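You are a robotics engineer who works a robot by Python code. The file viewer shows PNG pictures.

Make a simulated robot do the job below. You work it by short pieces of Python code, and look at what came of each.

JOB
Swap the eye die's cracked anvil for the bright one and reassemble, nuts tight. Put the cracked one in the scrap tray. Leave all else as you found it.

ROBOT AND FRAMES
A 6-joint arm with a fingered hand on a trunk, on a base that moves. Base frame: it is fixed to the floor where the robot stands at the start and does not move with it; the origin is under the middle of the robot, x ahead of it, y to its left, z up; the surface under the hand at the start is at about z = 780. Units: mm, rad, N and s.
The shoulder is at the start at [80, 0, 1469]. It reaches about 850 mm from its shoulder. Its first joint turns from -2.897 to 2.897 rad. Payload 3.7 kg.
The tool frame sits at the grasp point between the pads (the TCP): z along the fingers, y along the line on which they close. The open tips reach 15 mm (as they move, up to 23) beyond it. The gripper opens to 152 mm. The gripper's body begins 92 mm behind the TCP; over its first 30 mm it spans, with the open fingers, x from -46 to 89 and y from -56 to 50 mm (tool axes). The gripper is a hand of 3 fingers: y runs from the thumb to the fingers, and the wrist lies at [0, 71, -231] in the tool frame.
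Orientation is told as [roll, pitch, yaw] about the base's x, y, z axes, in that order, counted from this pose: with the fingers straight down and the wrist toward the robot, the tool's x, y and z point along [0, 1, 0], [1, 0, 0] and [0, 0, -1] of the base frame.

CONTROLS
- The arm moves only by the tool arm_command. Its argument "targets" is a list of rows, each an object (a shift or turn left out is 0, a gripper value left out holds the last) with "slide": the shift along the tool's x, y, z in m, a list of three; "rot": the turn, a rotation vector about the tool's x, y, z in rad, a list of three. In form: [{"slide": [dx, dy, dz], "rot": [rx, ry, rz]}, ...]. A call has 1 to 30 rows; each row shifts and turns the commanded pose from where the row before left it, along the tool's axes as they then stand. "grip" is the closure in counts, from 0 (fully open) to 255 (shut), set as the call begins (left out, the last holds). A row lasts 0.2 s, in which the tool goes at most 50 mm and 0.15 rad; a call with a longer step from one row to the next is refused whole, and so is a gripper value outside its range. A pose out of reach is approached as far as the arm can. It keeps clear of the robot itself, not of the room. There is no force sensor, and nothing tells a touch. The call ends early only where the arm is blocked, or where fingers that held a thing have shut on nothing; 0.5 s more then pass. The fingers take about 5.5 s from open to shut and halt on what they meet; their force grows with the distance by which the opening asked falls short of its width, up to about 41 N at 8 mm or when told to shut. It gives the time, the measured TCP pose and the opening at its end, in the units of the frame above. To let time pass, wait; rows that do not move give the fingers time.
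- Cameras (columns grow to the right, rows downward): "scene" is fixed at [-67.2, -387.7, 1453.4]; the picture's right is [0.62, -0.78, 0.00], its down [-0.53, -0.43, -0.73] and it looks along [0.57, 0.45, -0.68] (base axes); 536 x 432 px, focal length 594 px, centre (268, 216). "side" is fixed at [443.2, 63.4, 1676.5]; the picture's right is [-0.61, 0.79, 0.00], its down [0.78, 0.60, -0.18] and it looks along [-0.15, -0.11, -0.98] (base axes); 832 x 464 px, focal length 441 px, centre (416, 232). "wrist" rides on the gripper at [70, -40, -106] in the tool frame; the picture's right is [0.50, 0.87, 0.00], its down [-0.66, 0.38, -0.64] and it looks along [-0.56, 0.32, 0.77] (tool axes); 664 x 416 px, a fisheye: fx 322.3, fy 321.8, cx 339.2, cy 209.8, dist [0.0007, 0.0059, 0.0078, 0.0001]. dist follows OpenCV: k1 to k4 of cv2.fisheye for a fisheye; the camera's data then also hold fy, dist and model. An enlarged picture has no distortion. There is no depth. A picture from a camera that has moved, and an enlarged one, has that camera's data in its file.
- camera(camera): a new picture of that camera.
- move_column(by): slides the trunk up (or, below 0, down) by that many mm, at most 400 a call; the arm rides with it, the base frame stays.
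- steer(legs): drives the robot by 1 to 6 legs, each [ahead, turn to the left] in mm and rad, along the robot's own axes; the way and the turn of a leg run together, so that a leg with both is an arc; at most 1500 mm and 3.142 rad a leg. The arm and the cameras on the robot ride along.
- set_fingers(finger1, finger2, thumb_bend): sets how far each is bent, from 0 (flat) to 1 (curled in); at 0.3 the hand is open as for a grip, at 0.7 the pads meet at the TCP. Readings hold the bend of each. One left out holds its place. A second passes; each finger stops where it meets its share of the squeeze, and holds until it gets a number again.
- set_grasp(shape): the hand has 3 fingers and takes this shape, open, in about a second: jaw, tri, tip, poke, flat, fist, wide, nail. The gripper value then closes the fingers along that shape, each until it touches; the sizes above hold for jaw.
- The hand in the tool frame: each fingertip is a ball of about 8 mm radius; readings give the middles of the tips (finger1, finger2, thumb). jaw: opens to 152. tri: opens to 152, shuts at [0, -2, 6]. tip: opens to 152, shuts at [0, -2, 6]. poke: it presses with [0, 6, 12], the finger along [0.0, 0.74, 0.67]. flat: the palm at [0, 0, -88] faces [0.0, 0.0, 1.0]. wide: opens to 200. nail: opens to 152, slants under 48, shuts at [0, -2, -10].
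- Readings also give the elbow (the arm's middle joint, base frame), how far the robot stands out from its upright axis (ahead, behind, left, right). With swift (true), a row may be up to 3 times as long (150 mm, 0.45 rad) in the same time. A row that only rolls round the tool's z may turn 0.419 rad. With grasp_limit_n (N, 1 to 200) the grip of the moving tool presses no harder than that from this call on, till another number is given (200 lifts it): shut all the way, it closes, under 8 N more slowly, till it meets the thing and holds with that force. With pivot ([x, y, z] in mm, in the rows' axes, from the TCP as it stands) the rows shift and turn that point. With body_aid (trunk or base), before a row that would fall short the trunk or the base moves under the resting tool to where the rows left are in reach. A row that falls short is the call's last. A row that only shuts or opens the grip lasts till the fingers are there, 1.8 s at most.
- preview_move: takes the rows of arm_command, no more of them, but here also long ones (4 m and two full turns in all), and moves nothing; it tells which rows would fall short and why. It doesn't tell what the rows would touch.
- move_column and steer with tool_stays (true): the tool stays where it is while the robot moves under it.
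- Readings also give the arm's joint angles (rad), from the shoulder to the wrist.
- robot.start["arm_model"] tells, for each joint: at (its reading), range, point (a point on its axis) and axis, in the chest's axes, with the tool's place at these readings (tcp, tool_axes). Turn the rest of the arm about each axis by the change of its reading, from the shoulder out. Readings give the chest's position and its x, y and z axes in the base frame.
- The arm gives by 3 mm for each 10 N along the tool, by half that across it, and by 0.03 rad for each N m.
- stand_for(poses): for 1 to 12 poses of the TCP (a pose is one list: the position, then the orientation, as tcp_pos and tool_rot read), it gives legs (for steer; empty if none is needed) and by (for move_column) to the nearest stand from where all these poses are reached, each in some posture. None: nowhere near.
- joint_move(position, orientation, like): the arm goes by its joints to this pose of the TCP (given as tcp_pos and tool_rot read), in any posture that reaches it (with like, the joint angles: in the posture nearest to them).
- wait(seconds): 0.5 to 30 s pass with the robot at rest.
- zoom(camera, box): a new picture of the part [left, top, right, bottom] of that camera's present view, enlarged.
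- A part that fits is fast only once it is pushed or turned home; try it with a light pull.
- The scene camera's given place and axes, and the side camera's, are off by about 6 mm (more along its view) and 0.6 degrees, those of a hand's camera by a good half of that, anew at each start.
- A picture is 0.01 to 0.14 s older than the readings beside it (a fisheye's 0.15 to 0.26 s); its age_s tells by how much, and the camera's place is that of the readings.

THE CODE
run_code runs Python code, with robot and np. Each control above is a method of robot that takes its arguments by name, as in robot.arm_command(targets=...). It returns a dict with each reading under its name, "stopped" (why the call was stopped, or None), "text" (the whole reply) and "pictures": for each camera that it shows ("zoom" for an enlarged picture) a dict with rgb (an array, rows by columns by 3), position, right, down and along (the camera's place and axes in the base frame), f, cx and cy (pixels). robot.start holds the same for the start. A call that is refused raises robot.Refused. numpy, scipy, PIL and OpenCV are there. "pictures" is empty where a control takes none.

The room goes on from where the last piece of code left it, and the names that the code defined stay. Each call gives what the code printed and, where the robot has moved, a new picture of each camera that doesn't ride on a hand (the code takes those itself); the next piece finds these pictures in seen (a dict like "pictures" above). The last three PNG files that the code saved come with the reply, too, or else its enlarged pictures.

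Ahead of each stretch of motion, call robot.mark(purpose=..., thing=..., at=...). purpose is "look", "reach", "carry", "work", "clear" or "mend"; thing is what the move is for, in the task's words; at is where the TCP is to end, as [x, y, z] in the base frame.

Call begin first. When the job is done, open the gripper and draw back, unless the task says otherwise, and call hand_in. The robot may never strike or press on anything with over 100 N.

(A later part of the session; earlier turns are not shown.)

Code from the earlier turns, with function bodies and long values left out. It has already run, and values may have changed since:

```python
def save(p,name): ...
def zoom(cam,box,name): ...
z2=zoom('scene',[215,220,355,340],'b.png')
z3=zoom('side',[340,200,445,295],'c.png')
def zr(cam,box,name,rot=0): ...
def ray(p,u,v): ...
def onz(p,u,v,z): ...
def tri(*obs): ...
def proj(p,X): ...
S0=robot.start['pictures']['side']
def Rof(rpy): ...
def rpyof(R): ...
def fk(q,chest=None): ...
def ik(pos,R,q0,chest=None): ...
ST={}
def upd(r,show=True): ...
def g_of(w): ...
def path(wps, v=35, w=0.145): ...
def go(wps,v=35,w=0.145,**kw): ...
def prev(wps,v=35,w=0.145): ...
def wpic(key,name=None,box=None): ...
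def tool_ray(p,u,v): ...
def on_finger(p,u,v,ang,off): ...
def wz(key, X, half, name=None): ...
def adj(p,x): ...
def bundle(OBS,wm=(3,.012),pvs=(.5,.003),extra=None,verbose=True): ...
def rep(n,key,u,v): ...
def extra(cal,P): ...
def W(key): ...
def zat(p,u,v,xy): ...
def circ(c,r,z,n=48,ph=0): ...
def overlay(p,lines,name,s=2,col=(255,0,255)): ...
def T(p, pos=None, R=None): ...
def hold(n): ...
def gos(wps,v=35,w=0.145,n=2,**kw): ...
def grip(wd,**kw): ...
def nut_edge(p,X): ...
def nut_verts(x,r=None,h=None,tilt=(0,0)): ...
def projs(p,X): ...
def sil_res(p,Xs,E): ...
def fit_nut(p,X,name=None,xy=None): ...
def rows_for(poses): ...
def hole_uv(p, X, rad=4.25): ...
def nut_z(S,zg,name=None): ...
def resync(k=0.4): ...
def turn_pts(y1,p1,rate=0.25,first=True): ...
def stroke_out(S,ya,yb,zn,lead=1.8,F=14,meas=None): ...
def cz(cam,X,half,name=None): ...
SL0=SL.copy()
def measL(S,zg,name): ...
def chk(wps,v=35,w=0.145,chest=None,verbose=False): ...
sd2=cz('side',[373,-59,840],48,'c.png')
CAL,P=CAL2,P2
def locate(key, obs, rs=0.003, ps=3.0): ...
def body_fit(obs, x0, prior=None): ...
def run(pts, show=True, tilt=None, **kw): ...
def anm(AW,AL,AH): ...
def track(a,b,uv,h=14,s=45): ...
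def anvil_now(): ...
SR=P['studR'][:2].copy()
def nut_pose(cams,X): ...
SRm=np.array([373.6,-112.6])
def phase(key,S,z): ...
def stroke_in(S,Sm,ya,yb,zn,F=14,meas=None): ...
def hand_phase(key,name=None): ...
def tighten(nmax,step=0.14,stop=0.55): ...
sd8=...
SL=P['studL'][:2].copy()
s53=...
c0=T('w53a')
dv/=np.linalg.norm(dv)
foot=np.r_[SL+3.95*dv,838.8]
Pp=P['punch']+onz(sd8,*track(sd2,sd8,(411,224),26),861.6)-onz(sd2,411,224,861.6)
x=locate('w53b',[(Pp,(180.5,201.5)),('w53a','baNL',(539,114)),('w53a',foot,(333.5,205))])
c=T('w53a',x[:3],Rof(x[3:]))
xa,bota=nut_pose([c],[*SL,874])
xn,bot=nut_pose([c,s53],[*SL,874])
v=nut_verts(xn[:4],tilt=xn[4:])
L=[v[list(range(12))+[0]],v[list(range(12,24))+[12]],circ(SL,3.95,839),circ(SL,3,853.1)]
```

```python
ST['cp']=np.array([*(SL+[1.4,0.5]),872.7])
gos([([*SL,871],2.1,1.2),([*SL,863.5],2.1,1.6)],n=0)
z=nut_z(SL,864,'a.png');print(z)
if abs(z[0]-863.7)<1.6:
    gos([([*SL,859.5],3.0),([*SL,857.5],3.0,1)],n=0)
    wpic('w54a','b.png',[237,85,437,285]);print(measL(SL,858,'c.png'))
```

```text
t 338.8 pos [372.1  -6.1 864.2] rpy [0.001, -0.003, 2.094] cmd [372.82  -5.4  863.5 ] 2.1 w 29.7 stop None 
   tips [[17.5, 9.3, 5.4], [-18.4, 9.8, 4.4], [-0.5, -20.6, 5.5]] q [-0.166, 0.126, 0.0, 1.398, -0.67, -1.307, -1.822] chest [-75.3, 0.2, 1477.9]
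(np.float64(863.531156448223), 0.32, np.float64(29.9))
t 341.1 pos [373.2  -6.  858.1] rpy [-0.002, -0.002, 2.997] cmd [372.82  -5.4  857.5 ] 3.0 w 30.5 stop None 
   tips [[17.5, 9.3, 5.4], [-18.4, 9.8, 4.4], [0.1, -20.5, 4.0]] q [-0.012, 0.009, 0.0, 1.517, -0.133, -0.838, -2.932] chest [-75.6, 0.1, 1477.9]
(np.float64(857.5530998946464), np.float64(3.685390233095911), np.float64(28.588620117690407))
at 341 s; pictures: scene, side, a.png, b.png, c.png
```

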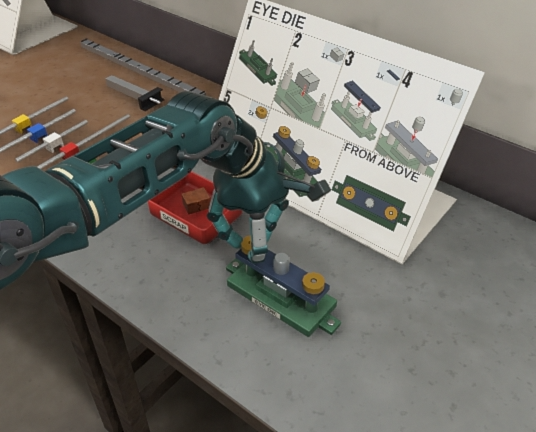

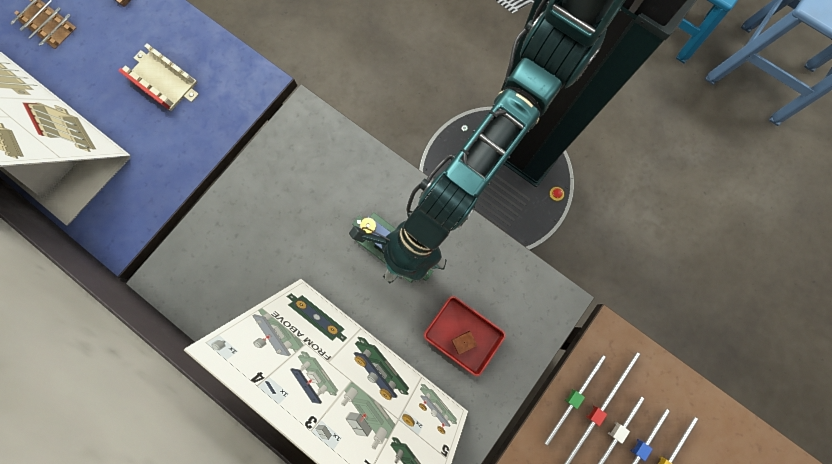

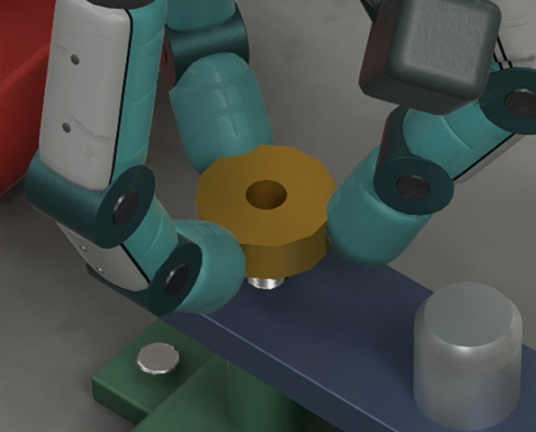

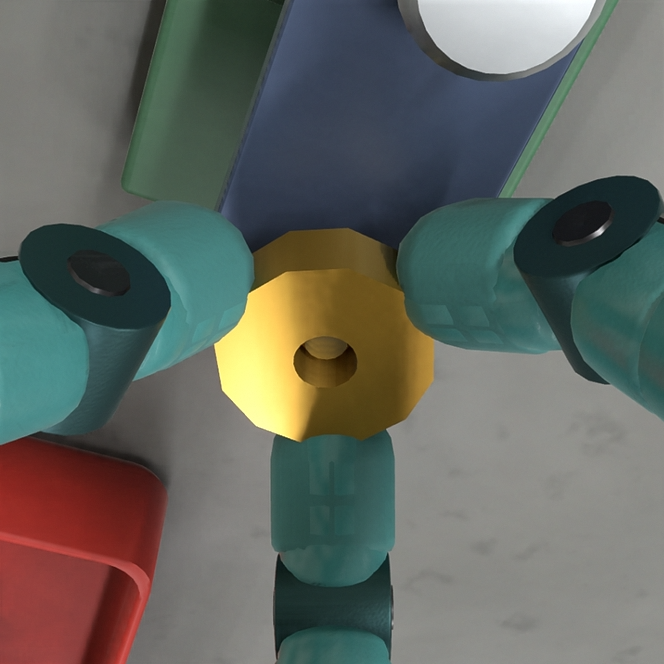

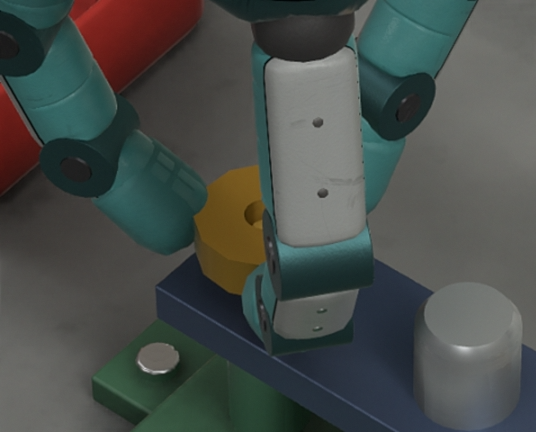

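```python
robot.mark(purpose='work',thing='left nut of the eye die (screw on)',at=[*SL,856])
zn=857.8
for i in range(6):
    if i:
        r=grip(36,show=False);resync(.3)
        r=run(turn_pts(3.0,[*SL,zn+1.5]),show=False)
        if r['stopped']: break
        r=grip(18,show=False,grasp_limit_n=14)
    r=run(turn_pts(-0.07,ST['cp']+[0,0,-0.9 if i==0 else -0.6],first=(i==0),rate=.2 if i==0 else .25),show=False)
    if r['stopped']: break
    z=nut_z(SL0,zn-.6,'c.png')
    print(r['clock'],np.round(z,2),'lag',round(r['tool_rot'][2]+.07,3),ST['p']-ST['cp'],r['grip_width'])
    d=zn-z[0];zn=z[0]
    if (i and not .42<d<.8) or (i==0 and not 0.1<d<1.2) or zn<854.72: break
wpic('w55a','b.png',[237,85,437,285]);
```

```text
344.8 [856.97  -0.14  22.5 ] lag -0.006 [-1.22 -0.3   2.1 ] 30.5
354.5 [856.4   -0.17  24.4 ] lag -0.002 [-0.02 -0.3  -0.47] 30.5
363.6 [855.78  -0.17  28.5 ] lag 0.003 [-0.82  1.6  -0.7 ] 27.0
373.3 [855.25  -0.19  29.5 ] lag 0.003 [-0.82  1.   -0.18] 26.5
383.2 [854.71  -0.19  30.2 ] lag 0.001 [-0.62  0.2  -0.55] 28.6
at 383 s; pictures: scene, side, c.png, b.png
```

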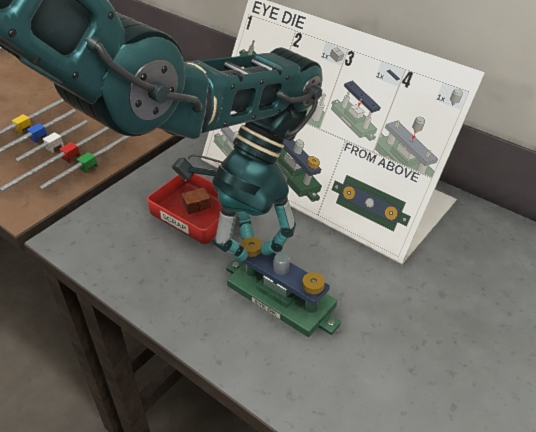

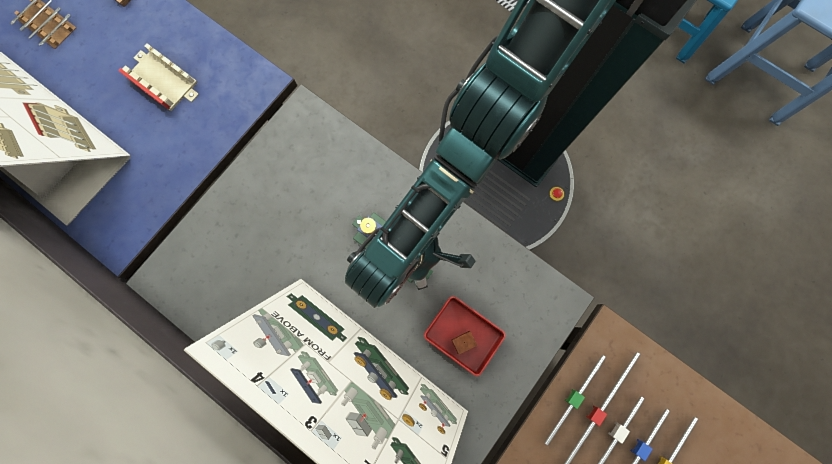

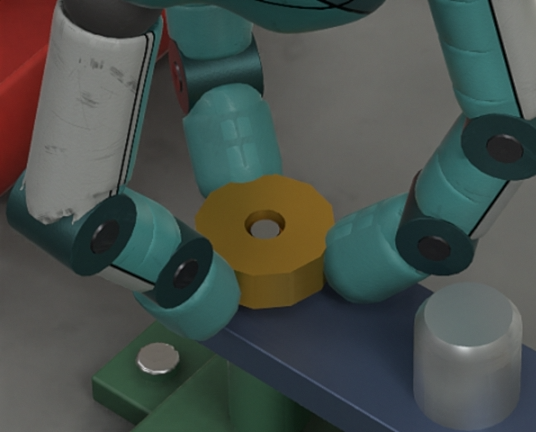

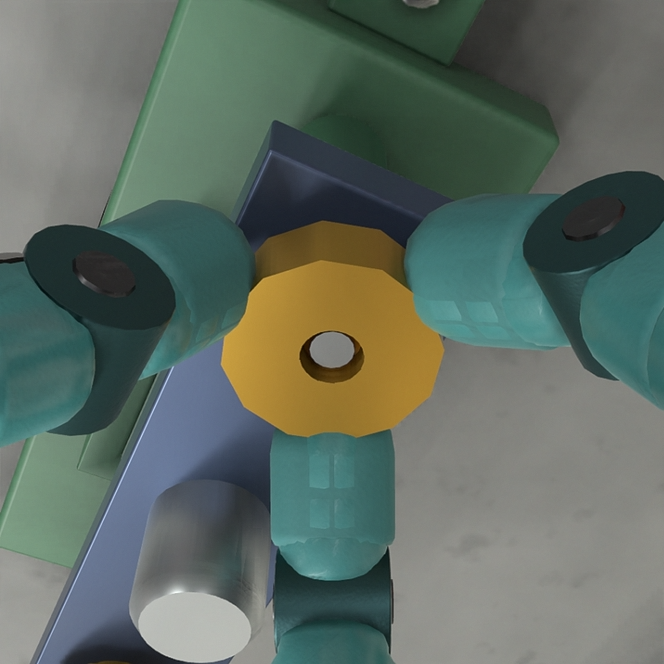

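```python
r=grip(36,show=False);resync(.3)
r=run(turn_pts(3.0,[*SL,zn+1.5]),show=False)
r=grip(18,show=False,grasp_limit_n=14)
print(hand_phase('t0'))
r=run(turn_pts(-0.07,ST['cp']+[0,0,-0.6],first=False))
z=nut_z(SL0,zn-.6);print(z,hand_phase('t0'))
if not r['stopped']:
    r=grip(37,show=False);resync(.3)
    r=run(turn_pts(3.0,[*SL,855.9]))
    r=grip(18,grasp_limit_n=40)
    tighten(10,step=0.30,stop=.45)
    print(nut_z(SL0,854.0,'c.png'),fit_nut(ST['last'],[*SL0,854.0],xy=SL0))
```

```text
[0.35 0.57 1.1  8.55]
t 392.7 pos [372.4  -5.7 854. ] rpy [0.002, 0.005, -0.071] cmd [372.82  -5.4  855.61] -0.07 w 25.6 stop None 
   tips [[17.2, 9.6, 6.0], [-17.6, 9.7, 6.4], [-0.1, -19.9, 5.8]] q [0.023, 0.525, 0.0, 0.733, 0.033, -1.96, 0.051] chest [-76.0, -0.5, 1478.1]
(np.float64(854.0828825583473), -0.19, np.float64(30.0)) [-0.    0.67  0.95 10.78]
t 397.2 pos [372.   -4.3 856.7] rpy [-0.002, -0.001, 3.003] cmd [372.82  -5.4  855.9 ] 3.0 w 37.3 stop None 
   tips [[23.3, 12.8, 6.0], [-23.0, 13.5, 6.1], [-0.7, -27.6, 5.3]] q [-0.016, 0.012, 0.0, 1.506, -0.129, -0.831, -2.936] chest [-76.4, -0.3, 1478.1]
t 398.5 pos [372.7  -4.3 855.3] rpy [-0.003, -0.002, 3.0] cmd [372.82  -5.4  855.9 ] 3.0 w 25.9 stop None 
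   tips [[17.2, 9.8, 4.9], [-16.7, 10.6, 4.6], [0.3, -18.8, 4.4]] q [-0.014, 0.012, 0.0, 1.503, -0.131, -0.829, -2.932] chest [-76.0, -0.2, 1478.1]
[ 0.45  0.83 -0.11 15.01]
2.7 yaw lag 0.001 slip 0.4 total 0.4 [0.56 0.7  0.01] [373.   -4.5 855. ] 26.5 None
2.4 yaw lag 0.001 slip -0.1 total 0.3 [0.52 1.03 0.72] [373.   -4.7 854.8] 26.5 None
2.1 yaw lag -0.0 slip 0.2 total 0.5 [0.49 1.11 0.63] [372.4  -5.6 855.6] 26.5 None
1.8 yaw lag -0.0 slip 0.6 total 1.1 [0.52 1.2  0.62] [372.3  -5.8 855.6] 26.5 None
1.5 yaw lag 0.005 slip 1.4 total 2.5 [0.45 1.18 0.58] [372.2  -5.8 855.5] 26.5 None
1.2 yaw lag 0.01 slip 2.0 total 4.5 [0.43 1.11 0.51] [372.1  -5.9 855.5] 26.5 None
0.9 yaw lag 0.021 slip 2.8 total 7.3 [0.32 1.27 0.59] [372.   -6.  855.5] 26.5 None
0.6 yaw lag 0.018 slip 5.1 total 12.4 [1.02 1.52 0.34] [371.4  -7.7 855.6] 26.6 None
0.3 yaw lag 0.014 slip 18.2 total 30.7 [ 0.83  0.87 -0.44] [372.8  -5.9 856.3] 26.5 None
(np.float64(853.9251183267479), -0.16, np.float64(21.8)) [373.    -5.4  853.65   3.86  27.52 213.  ]
at 407 s; pictures: scene, side, a.png, b.png, c.png
```

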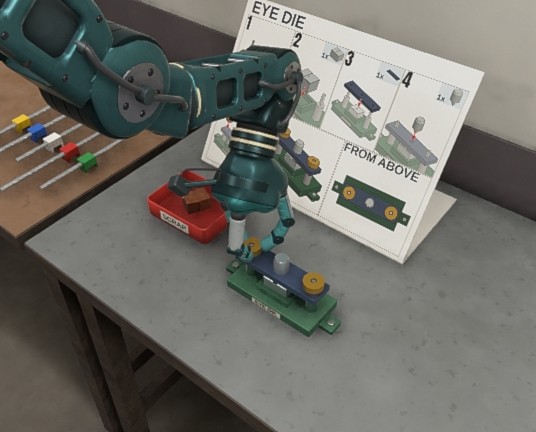

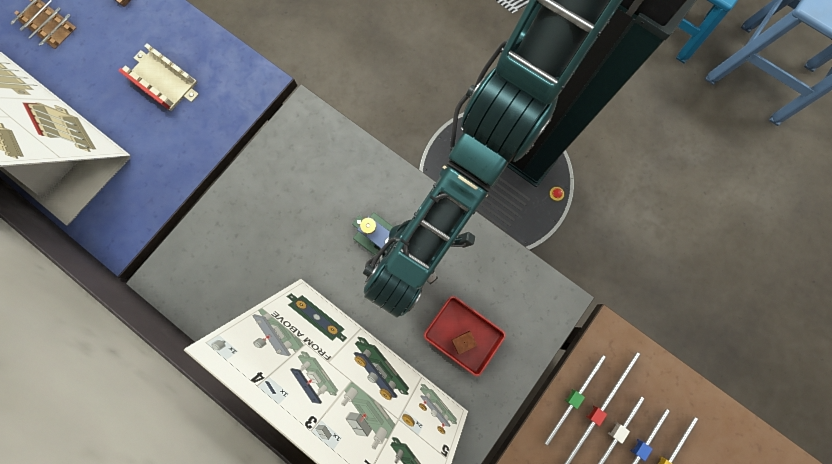

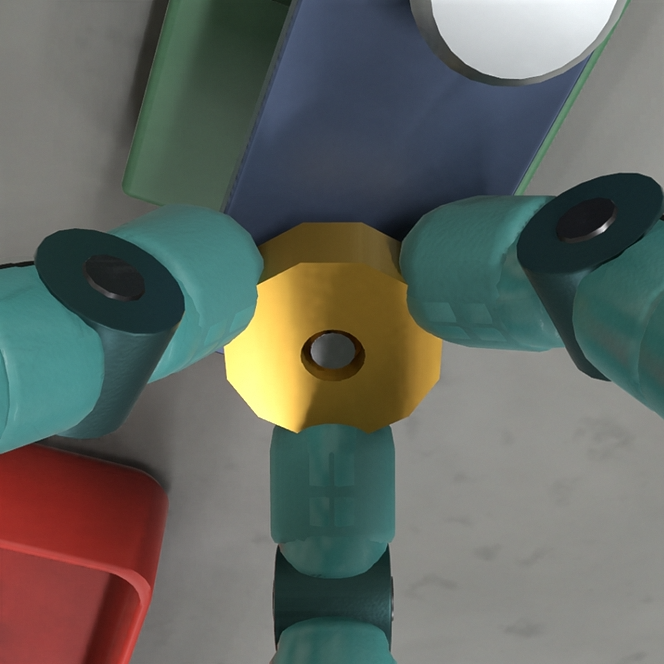

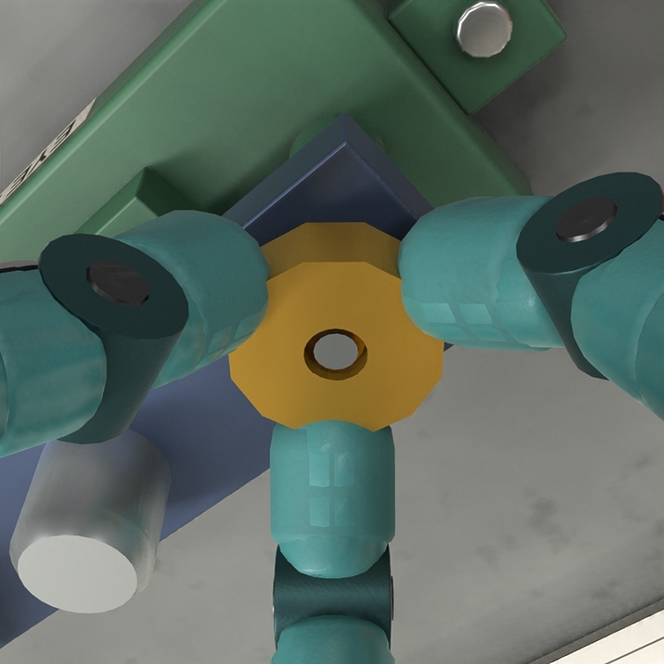

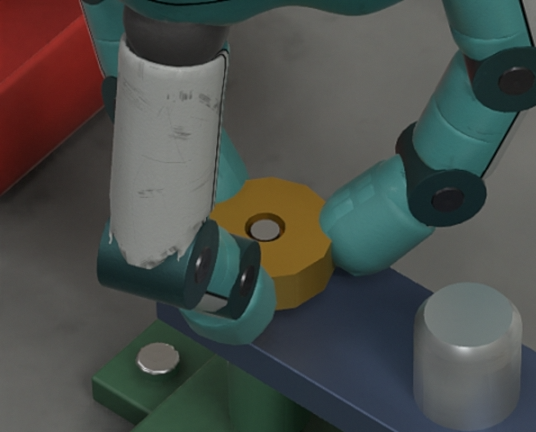

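```python
robot.mark(purpose='clear',thing='left nut of the eye die',at=[340,60,960])
r=grip(42)
if np.linalg.norm(np.array(r['fingertips'])[:,:2],axis=1).min()<25: r=upd(robot.wait(seconds=0.6))
print(nut_z(SL0,854.0),fit_nut(ST['last'],[*SL0,854.0],xy=SL0),hand_phase('t0'))
wps=[([*SL,863],0.33,8),([*SL,876],0.75),([365,15,905],1.35),([340,70,965],2.0)]
if chk(wps)>0:
    pts=path(wps)
    k=next(i for i,(p,y) in enumerate(pts) if p[2]>=875.9)+1
    run(pts[:k]);run(pts[k:]+pts[-1:]*2,grip=0)
    r=upd(robot.wait(seconds=2))
    zf=zoom('scene',[215,220,355,340],'a.png');zs=zoom('side',[340,200,445,295],'b.png')
    for n,uv in (('punch',(256,138)),('plNR',(378,294)),('plFR',(430,237)),('plNL',(90,123)),('base',(355,400))): print(n,track(z2,zf,uv,26 if n=='punch' else 14,10)-uv)
    for S in (SRm,SL0): print(nut_z(S,854),fit_nut(ST['last'],[*S,854.0],xy=S))
    wpic('wf','c.png')
```

```text
t 409.3 pos [372.9  -5.1 856.8] rpy [0.001, 0.0, 0.302] cmd [372.82  -5.4  855.9 ] 0.3 w 40.9 stop None 
   tips [[24.0, 14.5, 5.8], [-24.9, 14.1, 6.4], [-0.1, -29.9, 5.6]] q [-0.037, 0.504, 0.0, 0.773, -0.183, -1.951, -0.274] chest [-76.2, 0.1, 1478.9]
(np.float64(853.9262907986935), -0.19, np.float64(37.3)) [373.    -5.4  854.14   4.8    2.15 302.  ] [-0.26  0.59 -0.52 17.61]
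margin 0.02 end q [-0.41  0.12  0.    1.78 -0.72 -1.81 -1.8 ]
t 410.5 pos [372.8  -4.2 875.5] rpy [0.004, -0.001, 0.753] cmd [372.82  -5.4  876.  ] 0.75 w 40.9 stop None 
   tips [[24.6, 13.6, 6.4], [-24.9, 14.1, 6.4], [-0.1, -29.9, 5.6]] q [-0.099, 0.41, 0.0, 1.019, -0.435, -1.979, -0.717] chest [-76.5, 0.2, 1478.9]
t 412.9 pos [339.7  70.6 964.5] rpy [0.004, 0.004, 2.006] cmd [340.  70. 965.] 2.0 w 151.0 stop None 
   tips [[72.6, 42.5, 5.9], [-72.6, 42.0, 5.6], [0.4, -83.8, 6.2]] q [-0.415, 0.122, 0.0, 1.784, -0.728, -1.815, -1.805] chest [-76.4, 0.1, 1478.9]
t 414.9 pos [339.8  70.3 964.2] rpy [0.004, 0.002, 1.999] cmd [340.  70. 965.] 2.0 w 151.0 stop None 
   tips [[72.6, 42.5, 5.9], [-72.6, 42.0, 5.6], [0.4, -83.8, 6.2]] q [-0.415, 0.122, 0.0, 1.782, -0.726, -1.817, -1.803] chest [-76.3, 0.1, 1478.9]
punch [-0.58 -1.69]
plNR [-0.85 -1.38]
plFR [-1.14 -1.13]
plNL [-0.06 -2.09]
base [-0.08 -0.02]
(np.float64(854.1542978508112), -0.04, np.float64(41.2)) [ 373.6  -112.6   854.31    5.98    0.91  438.  ]
(np.float64(853.8826525824368), -0.22, np.float64(39.9)) [372.99  -5.39 854.08   4.45   1.02 410.  ]
at 415 s; pictures: scene, side, a.png, b.png, c.png
```

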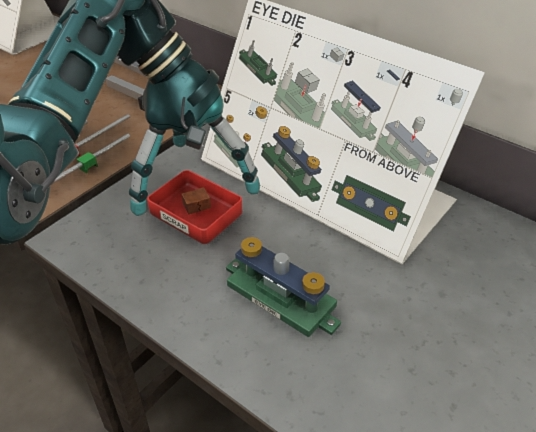

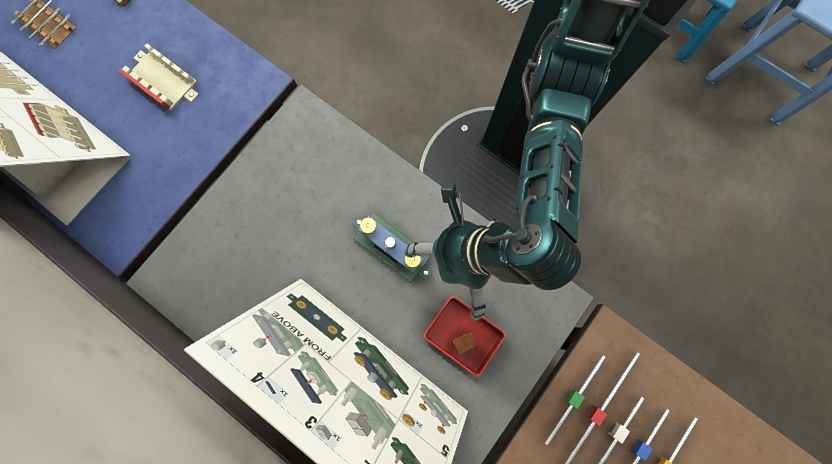

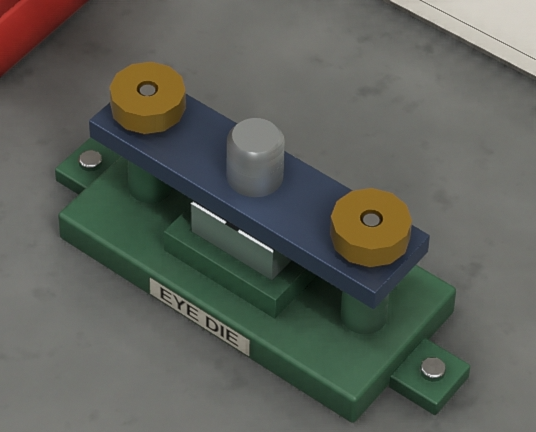

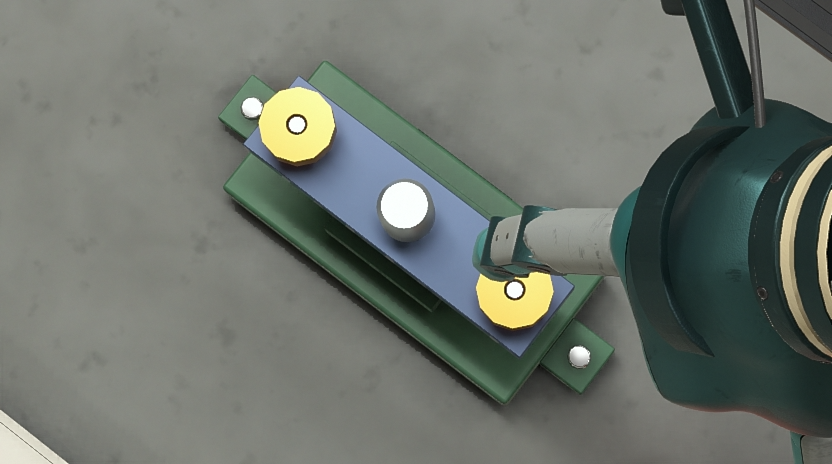

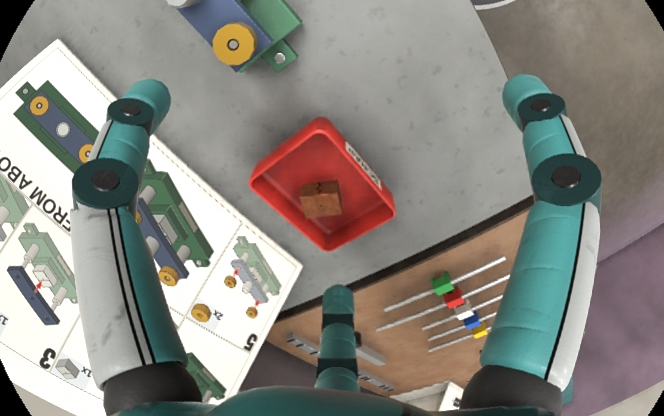

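```python
A=adj(zf,CAL['c']);B=adj(zs,CAL['s'])
print('punch',tri((A,*track(z2,zf,(256,138),26,10)),(B,*track(z3,zs,(403,202),28,10))),P['punch'])
print('plate',tri((A,*track(z2,zf,(430,237),14,10)),(B,*track(z3,zs,(243,143),10,10))),P['plFR'])
def ph():
    s=cz('side',[373,-59,840],48)
    return [fit_nut(s,[*SR,854])[3]]+[fit_nut(cz('scene',[*S,858],32),[*S,854.0],xy=S)[3] for S in (SRm,SL0)]
print(np.round(ph(),1));upd(robot.wait(seconds=3),False);print(np.round(ph(),1))
n=robot.camera(camera='side')['pictures']['side']
for nm,uv in (('tray',(426,335)),('sheet',(301,279)),('sheet top',(186,349))): print(nm,track(S0,n,uv,8,8)-uv)
cz('scene',[373,-59,830],62,'a.png');
```

```text
punch (array([373.42, -58.37, 861.93]), [0.14368472763394388, 0.1436847276339289]) [373.09 -58.86 861.58]
plate (array([ 391.23, -127.31,  838.96]), [0.01753963456683161, 0.017539634566846873]) [ 391.05 -128.18  839.04]
[27.7  5.9  4.3]
[27.2  6.   4.3]
tray [0.06 0.02]
sheet [-0.24 -0.01]
sheet top [ 0.02 -0.03]
at 418 s; pictures: scene, side, a.png
```

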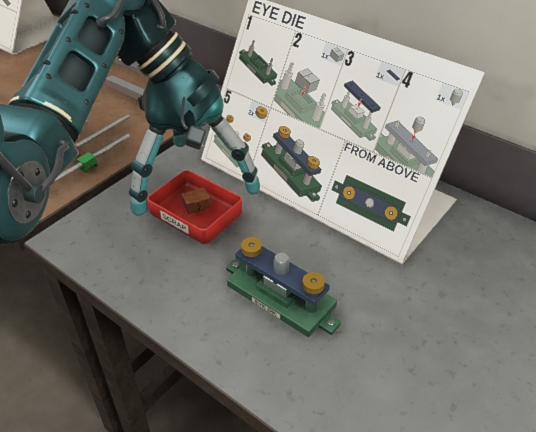

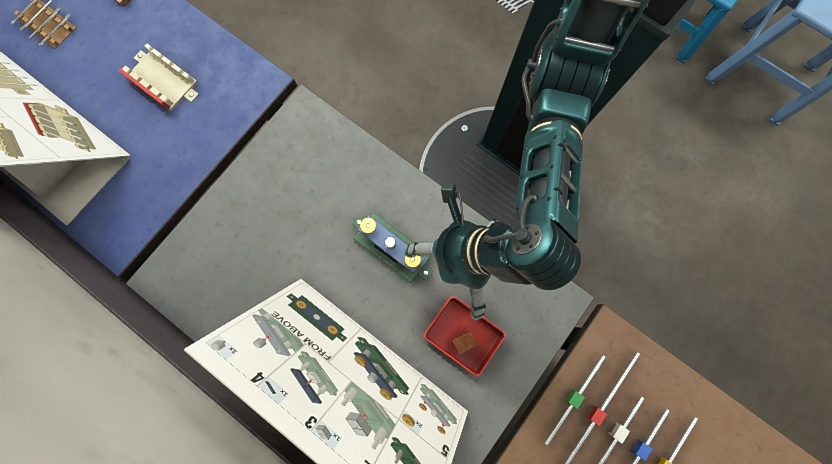

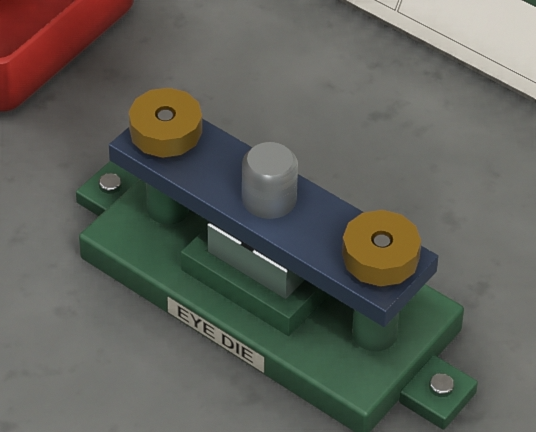

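Request:
hand_in()

```text
Handed in.
```

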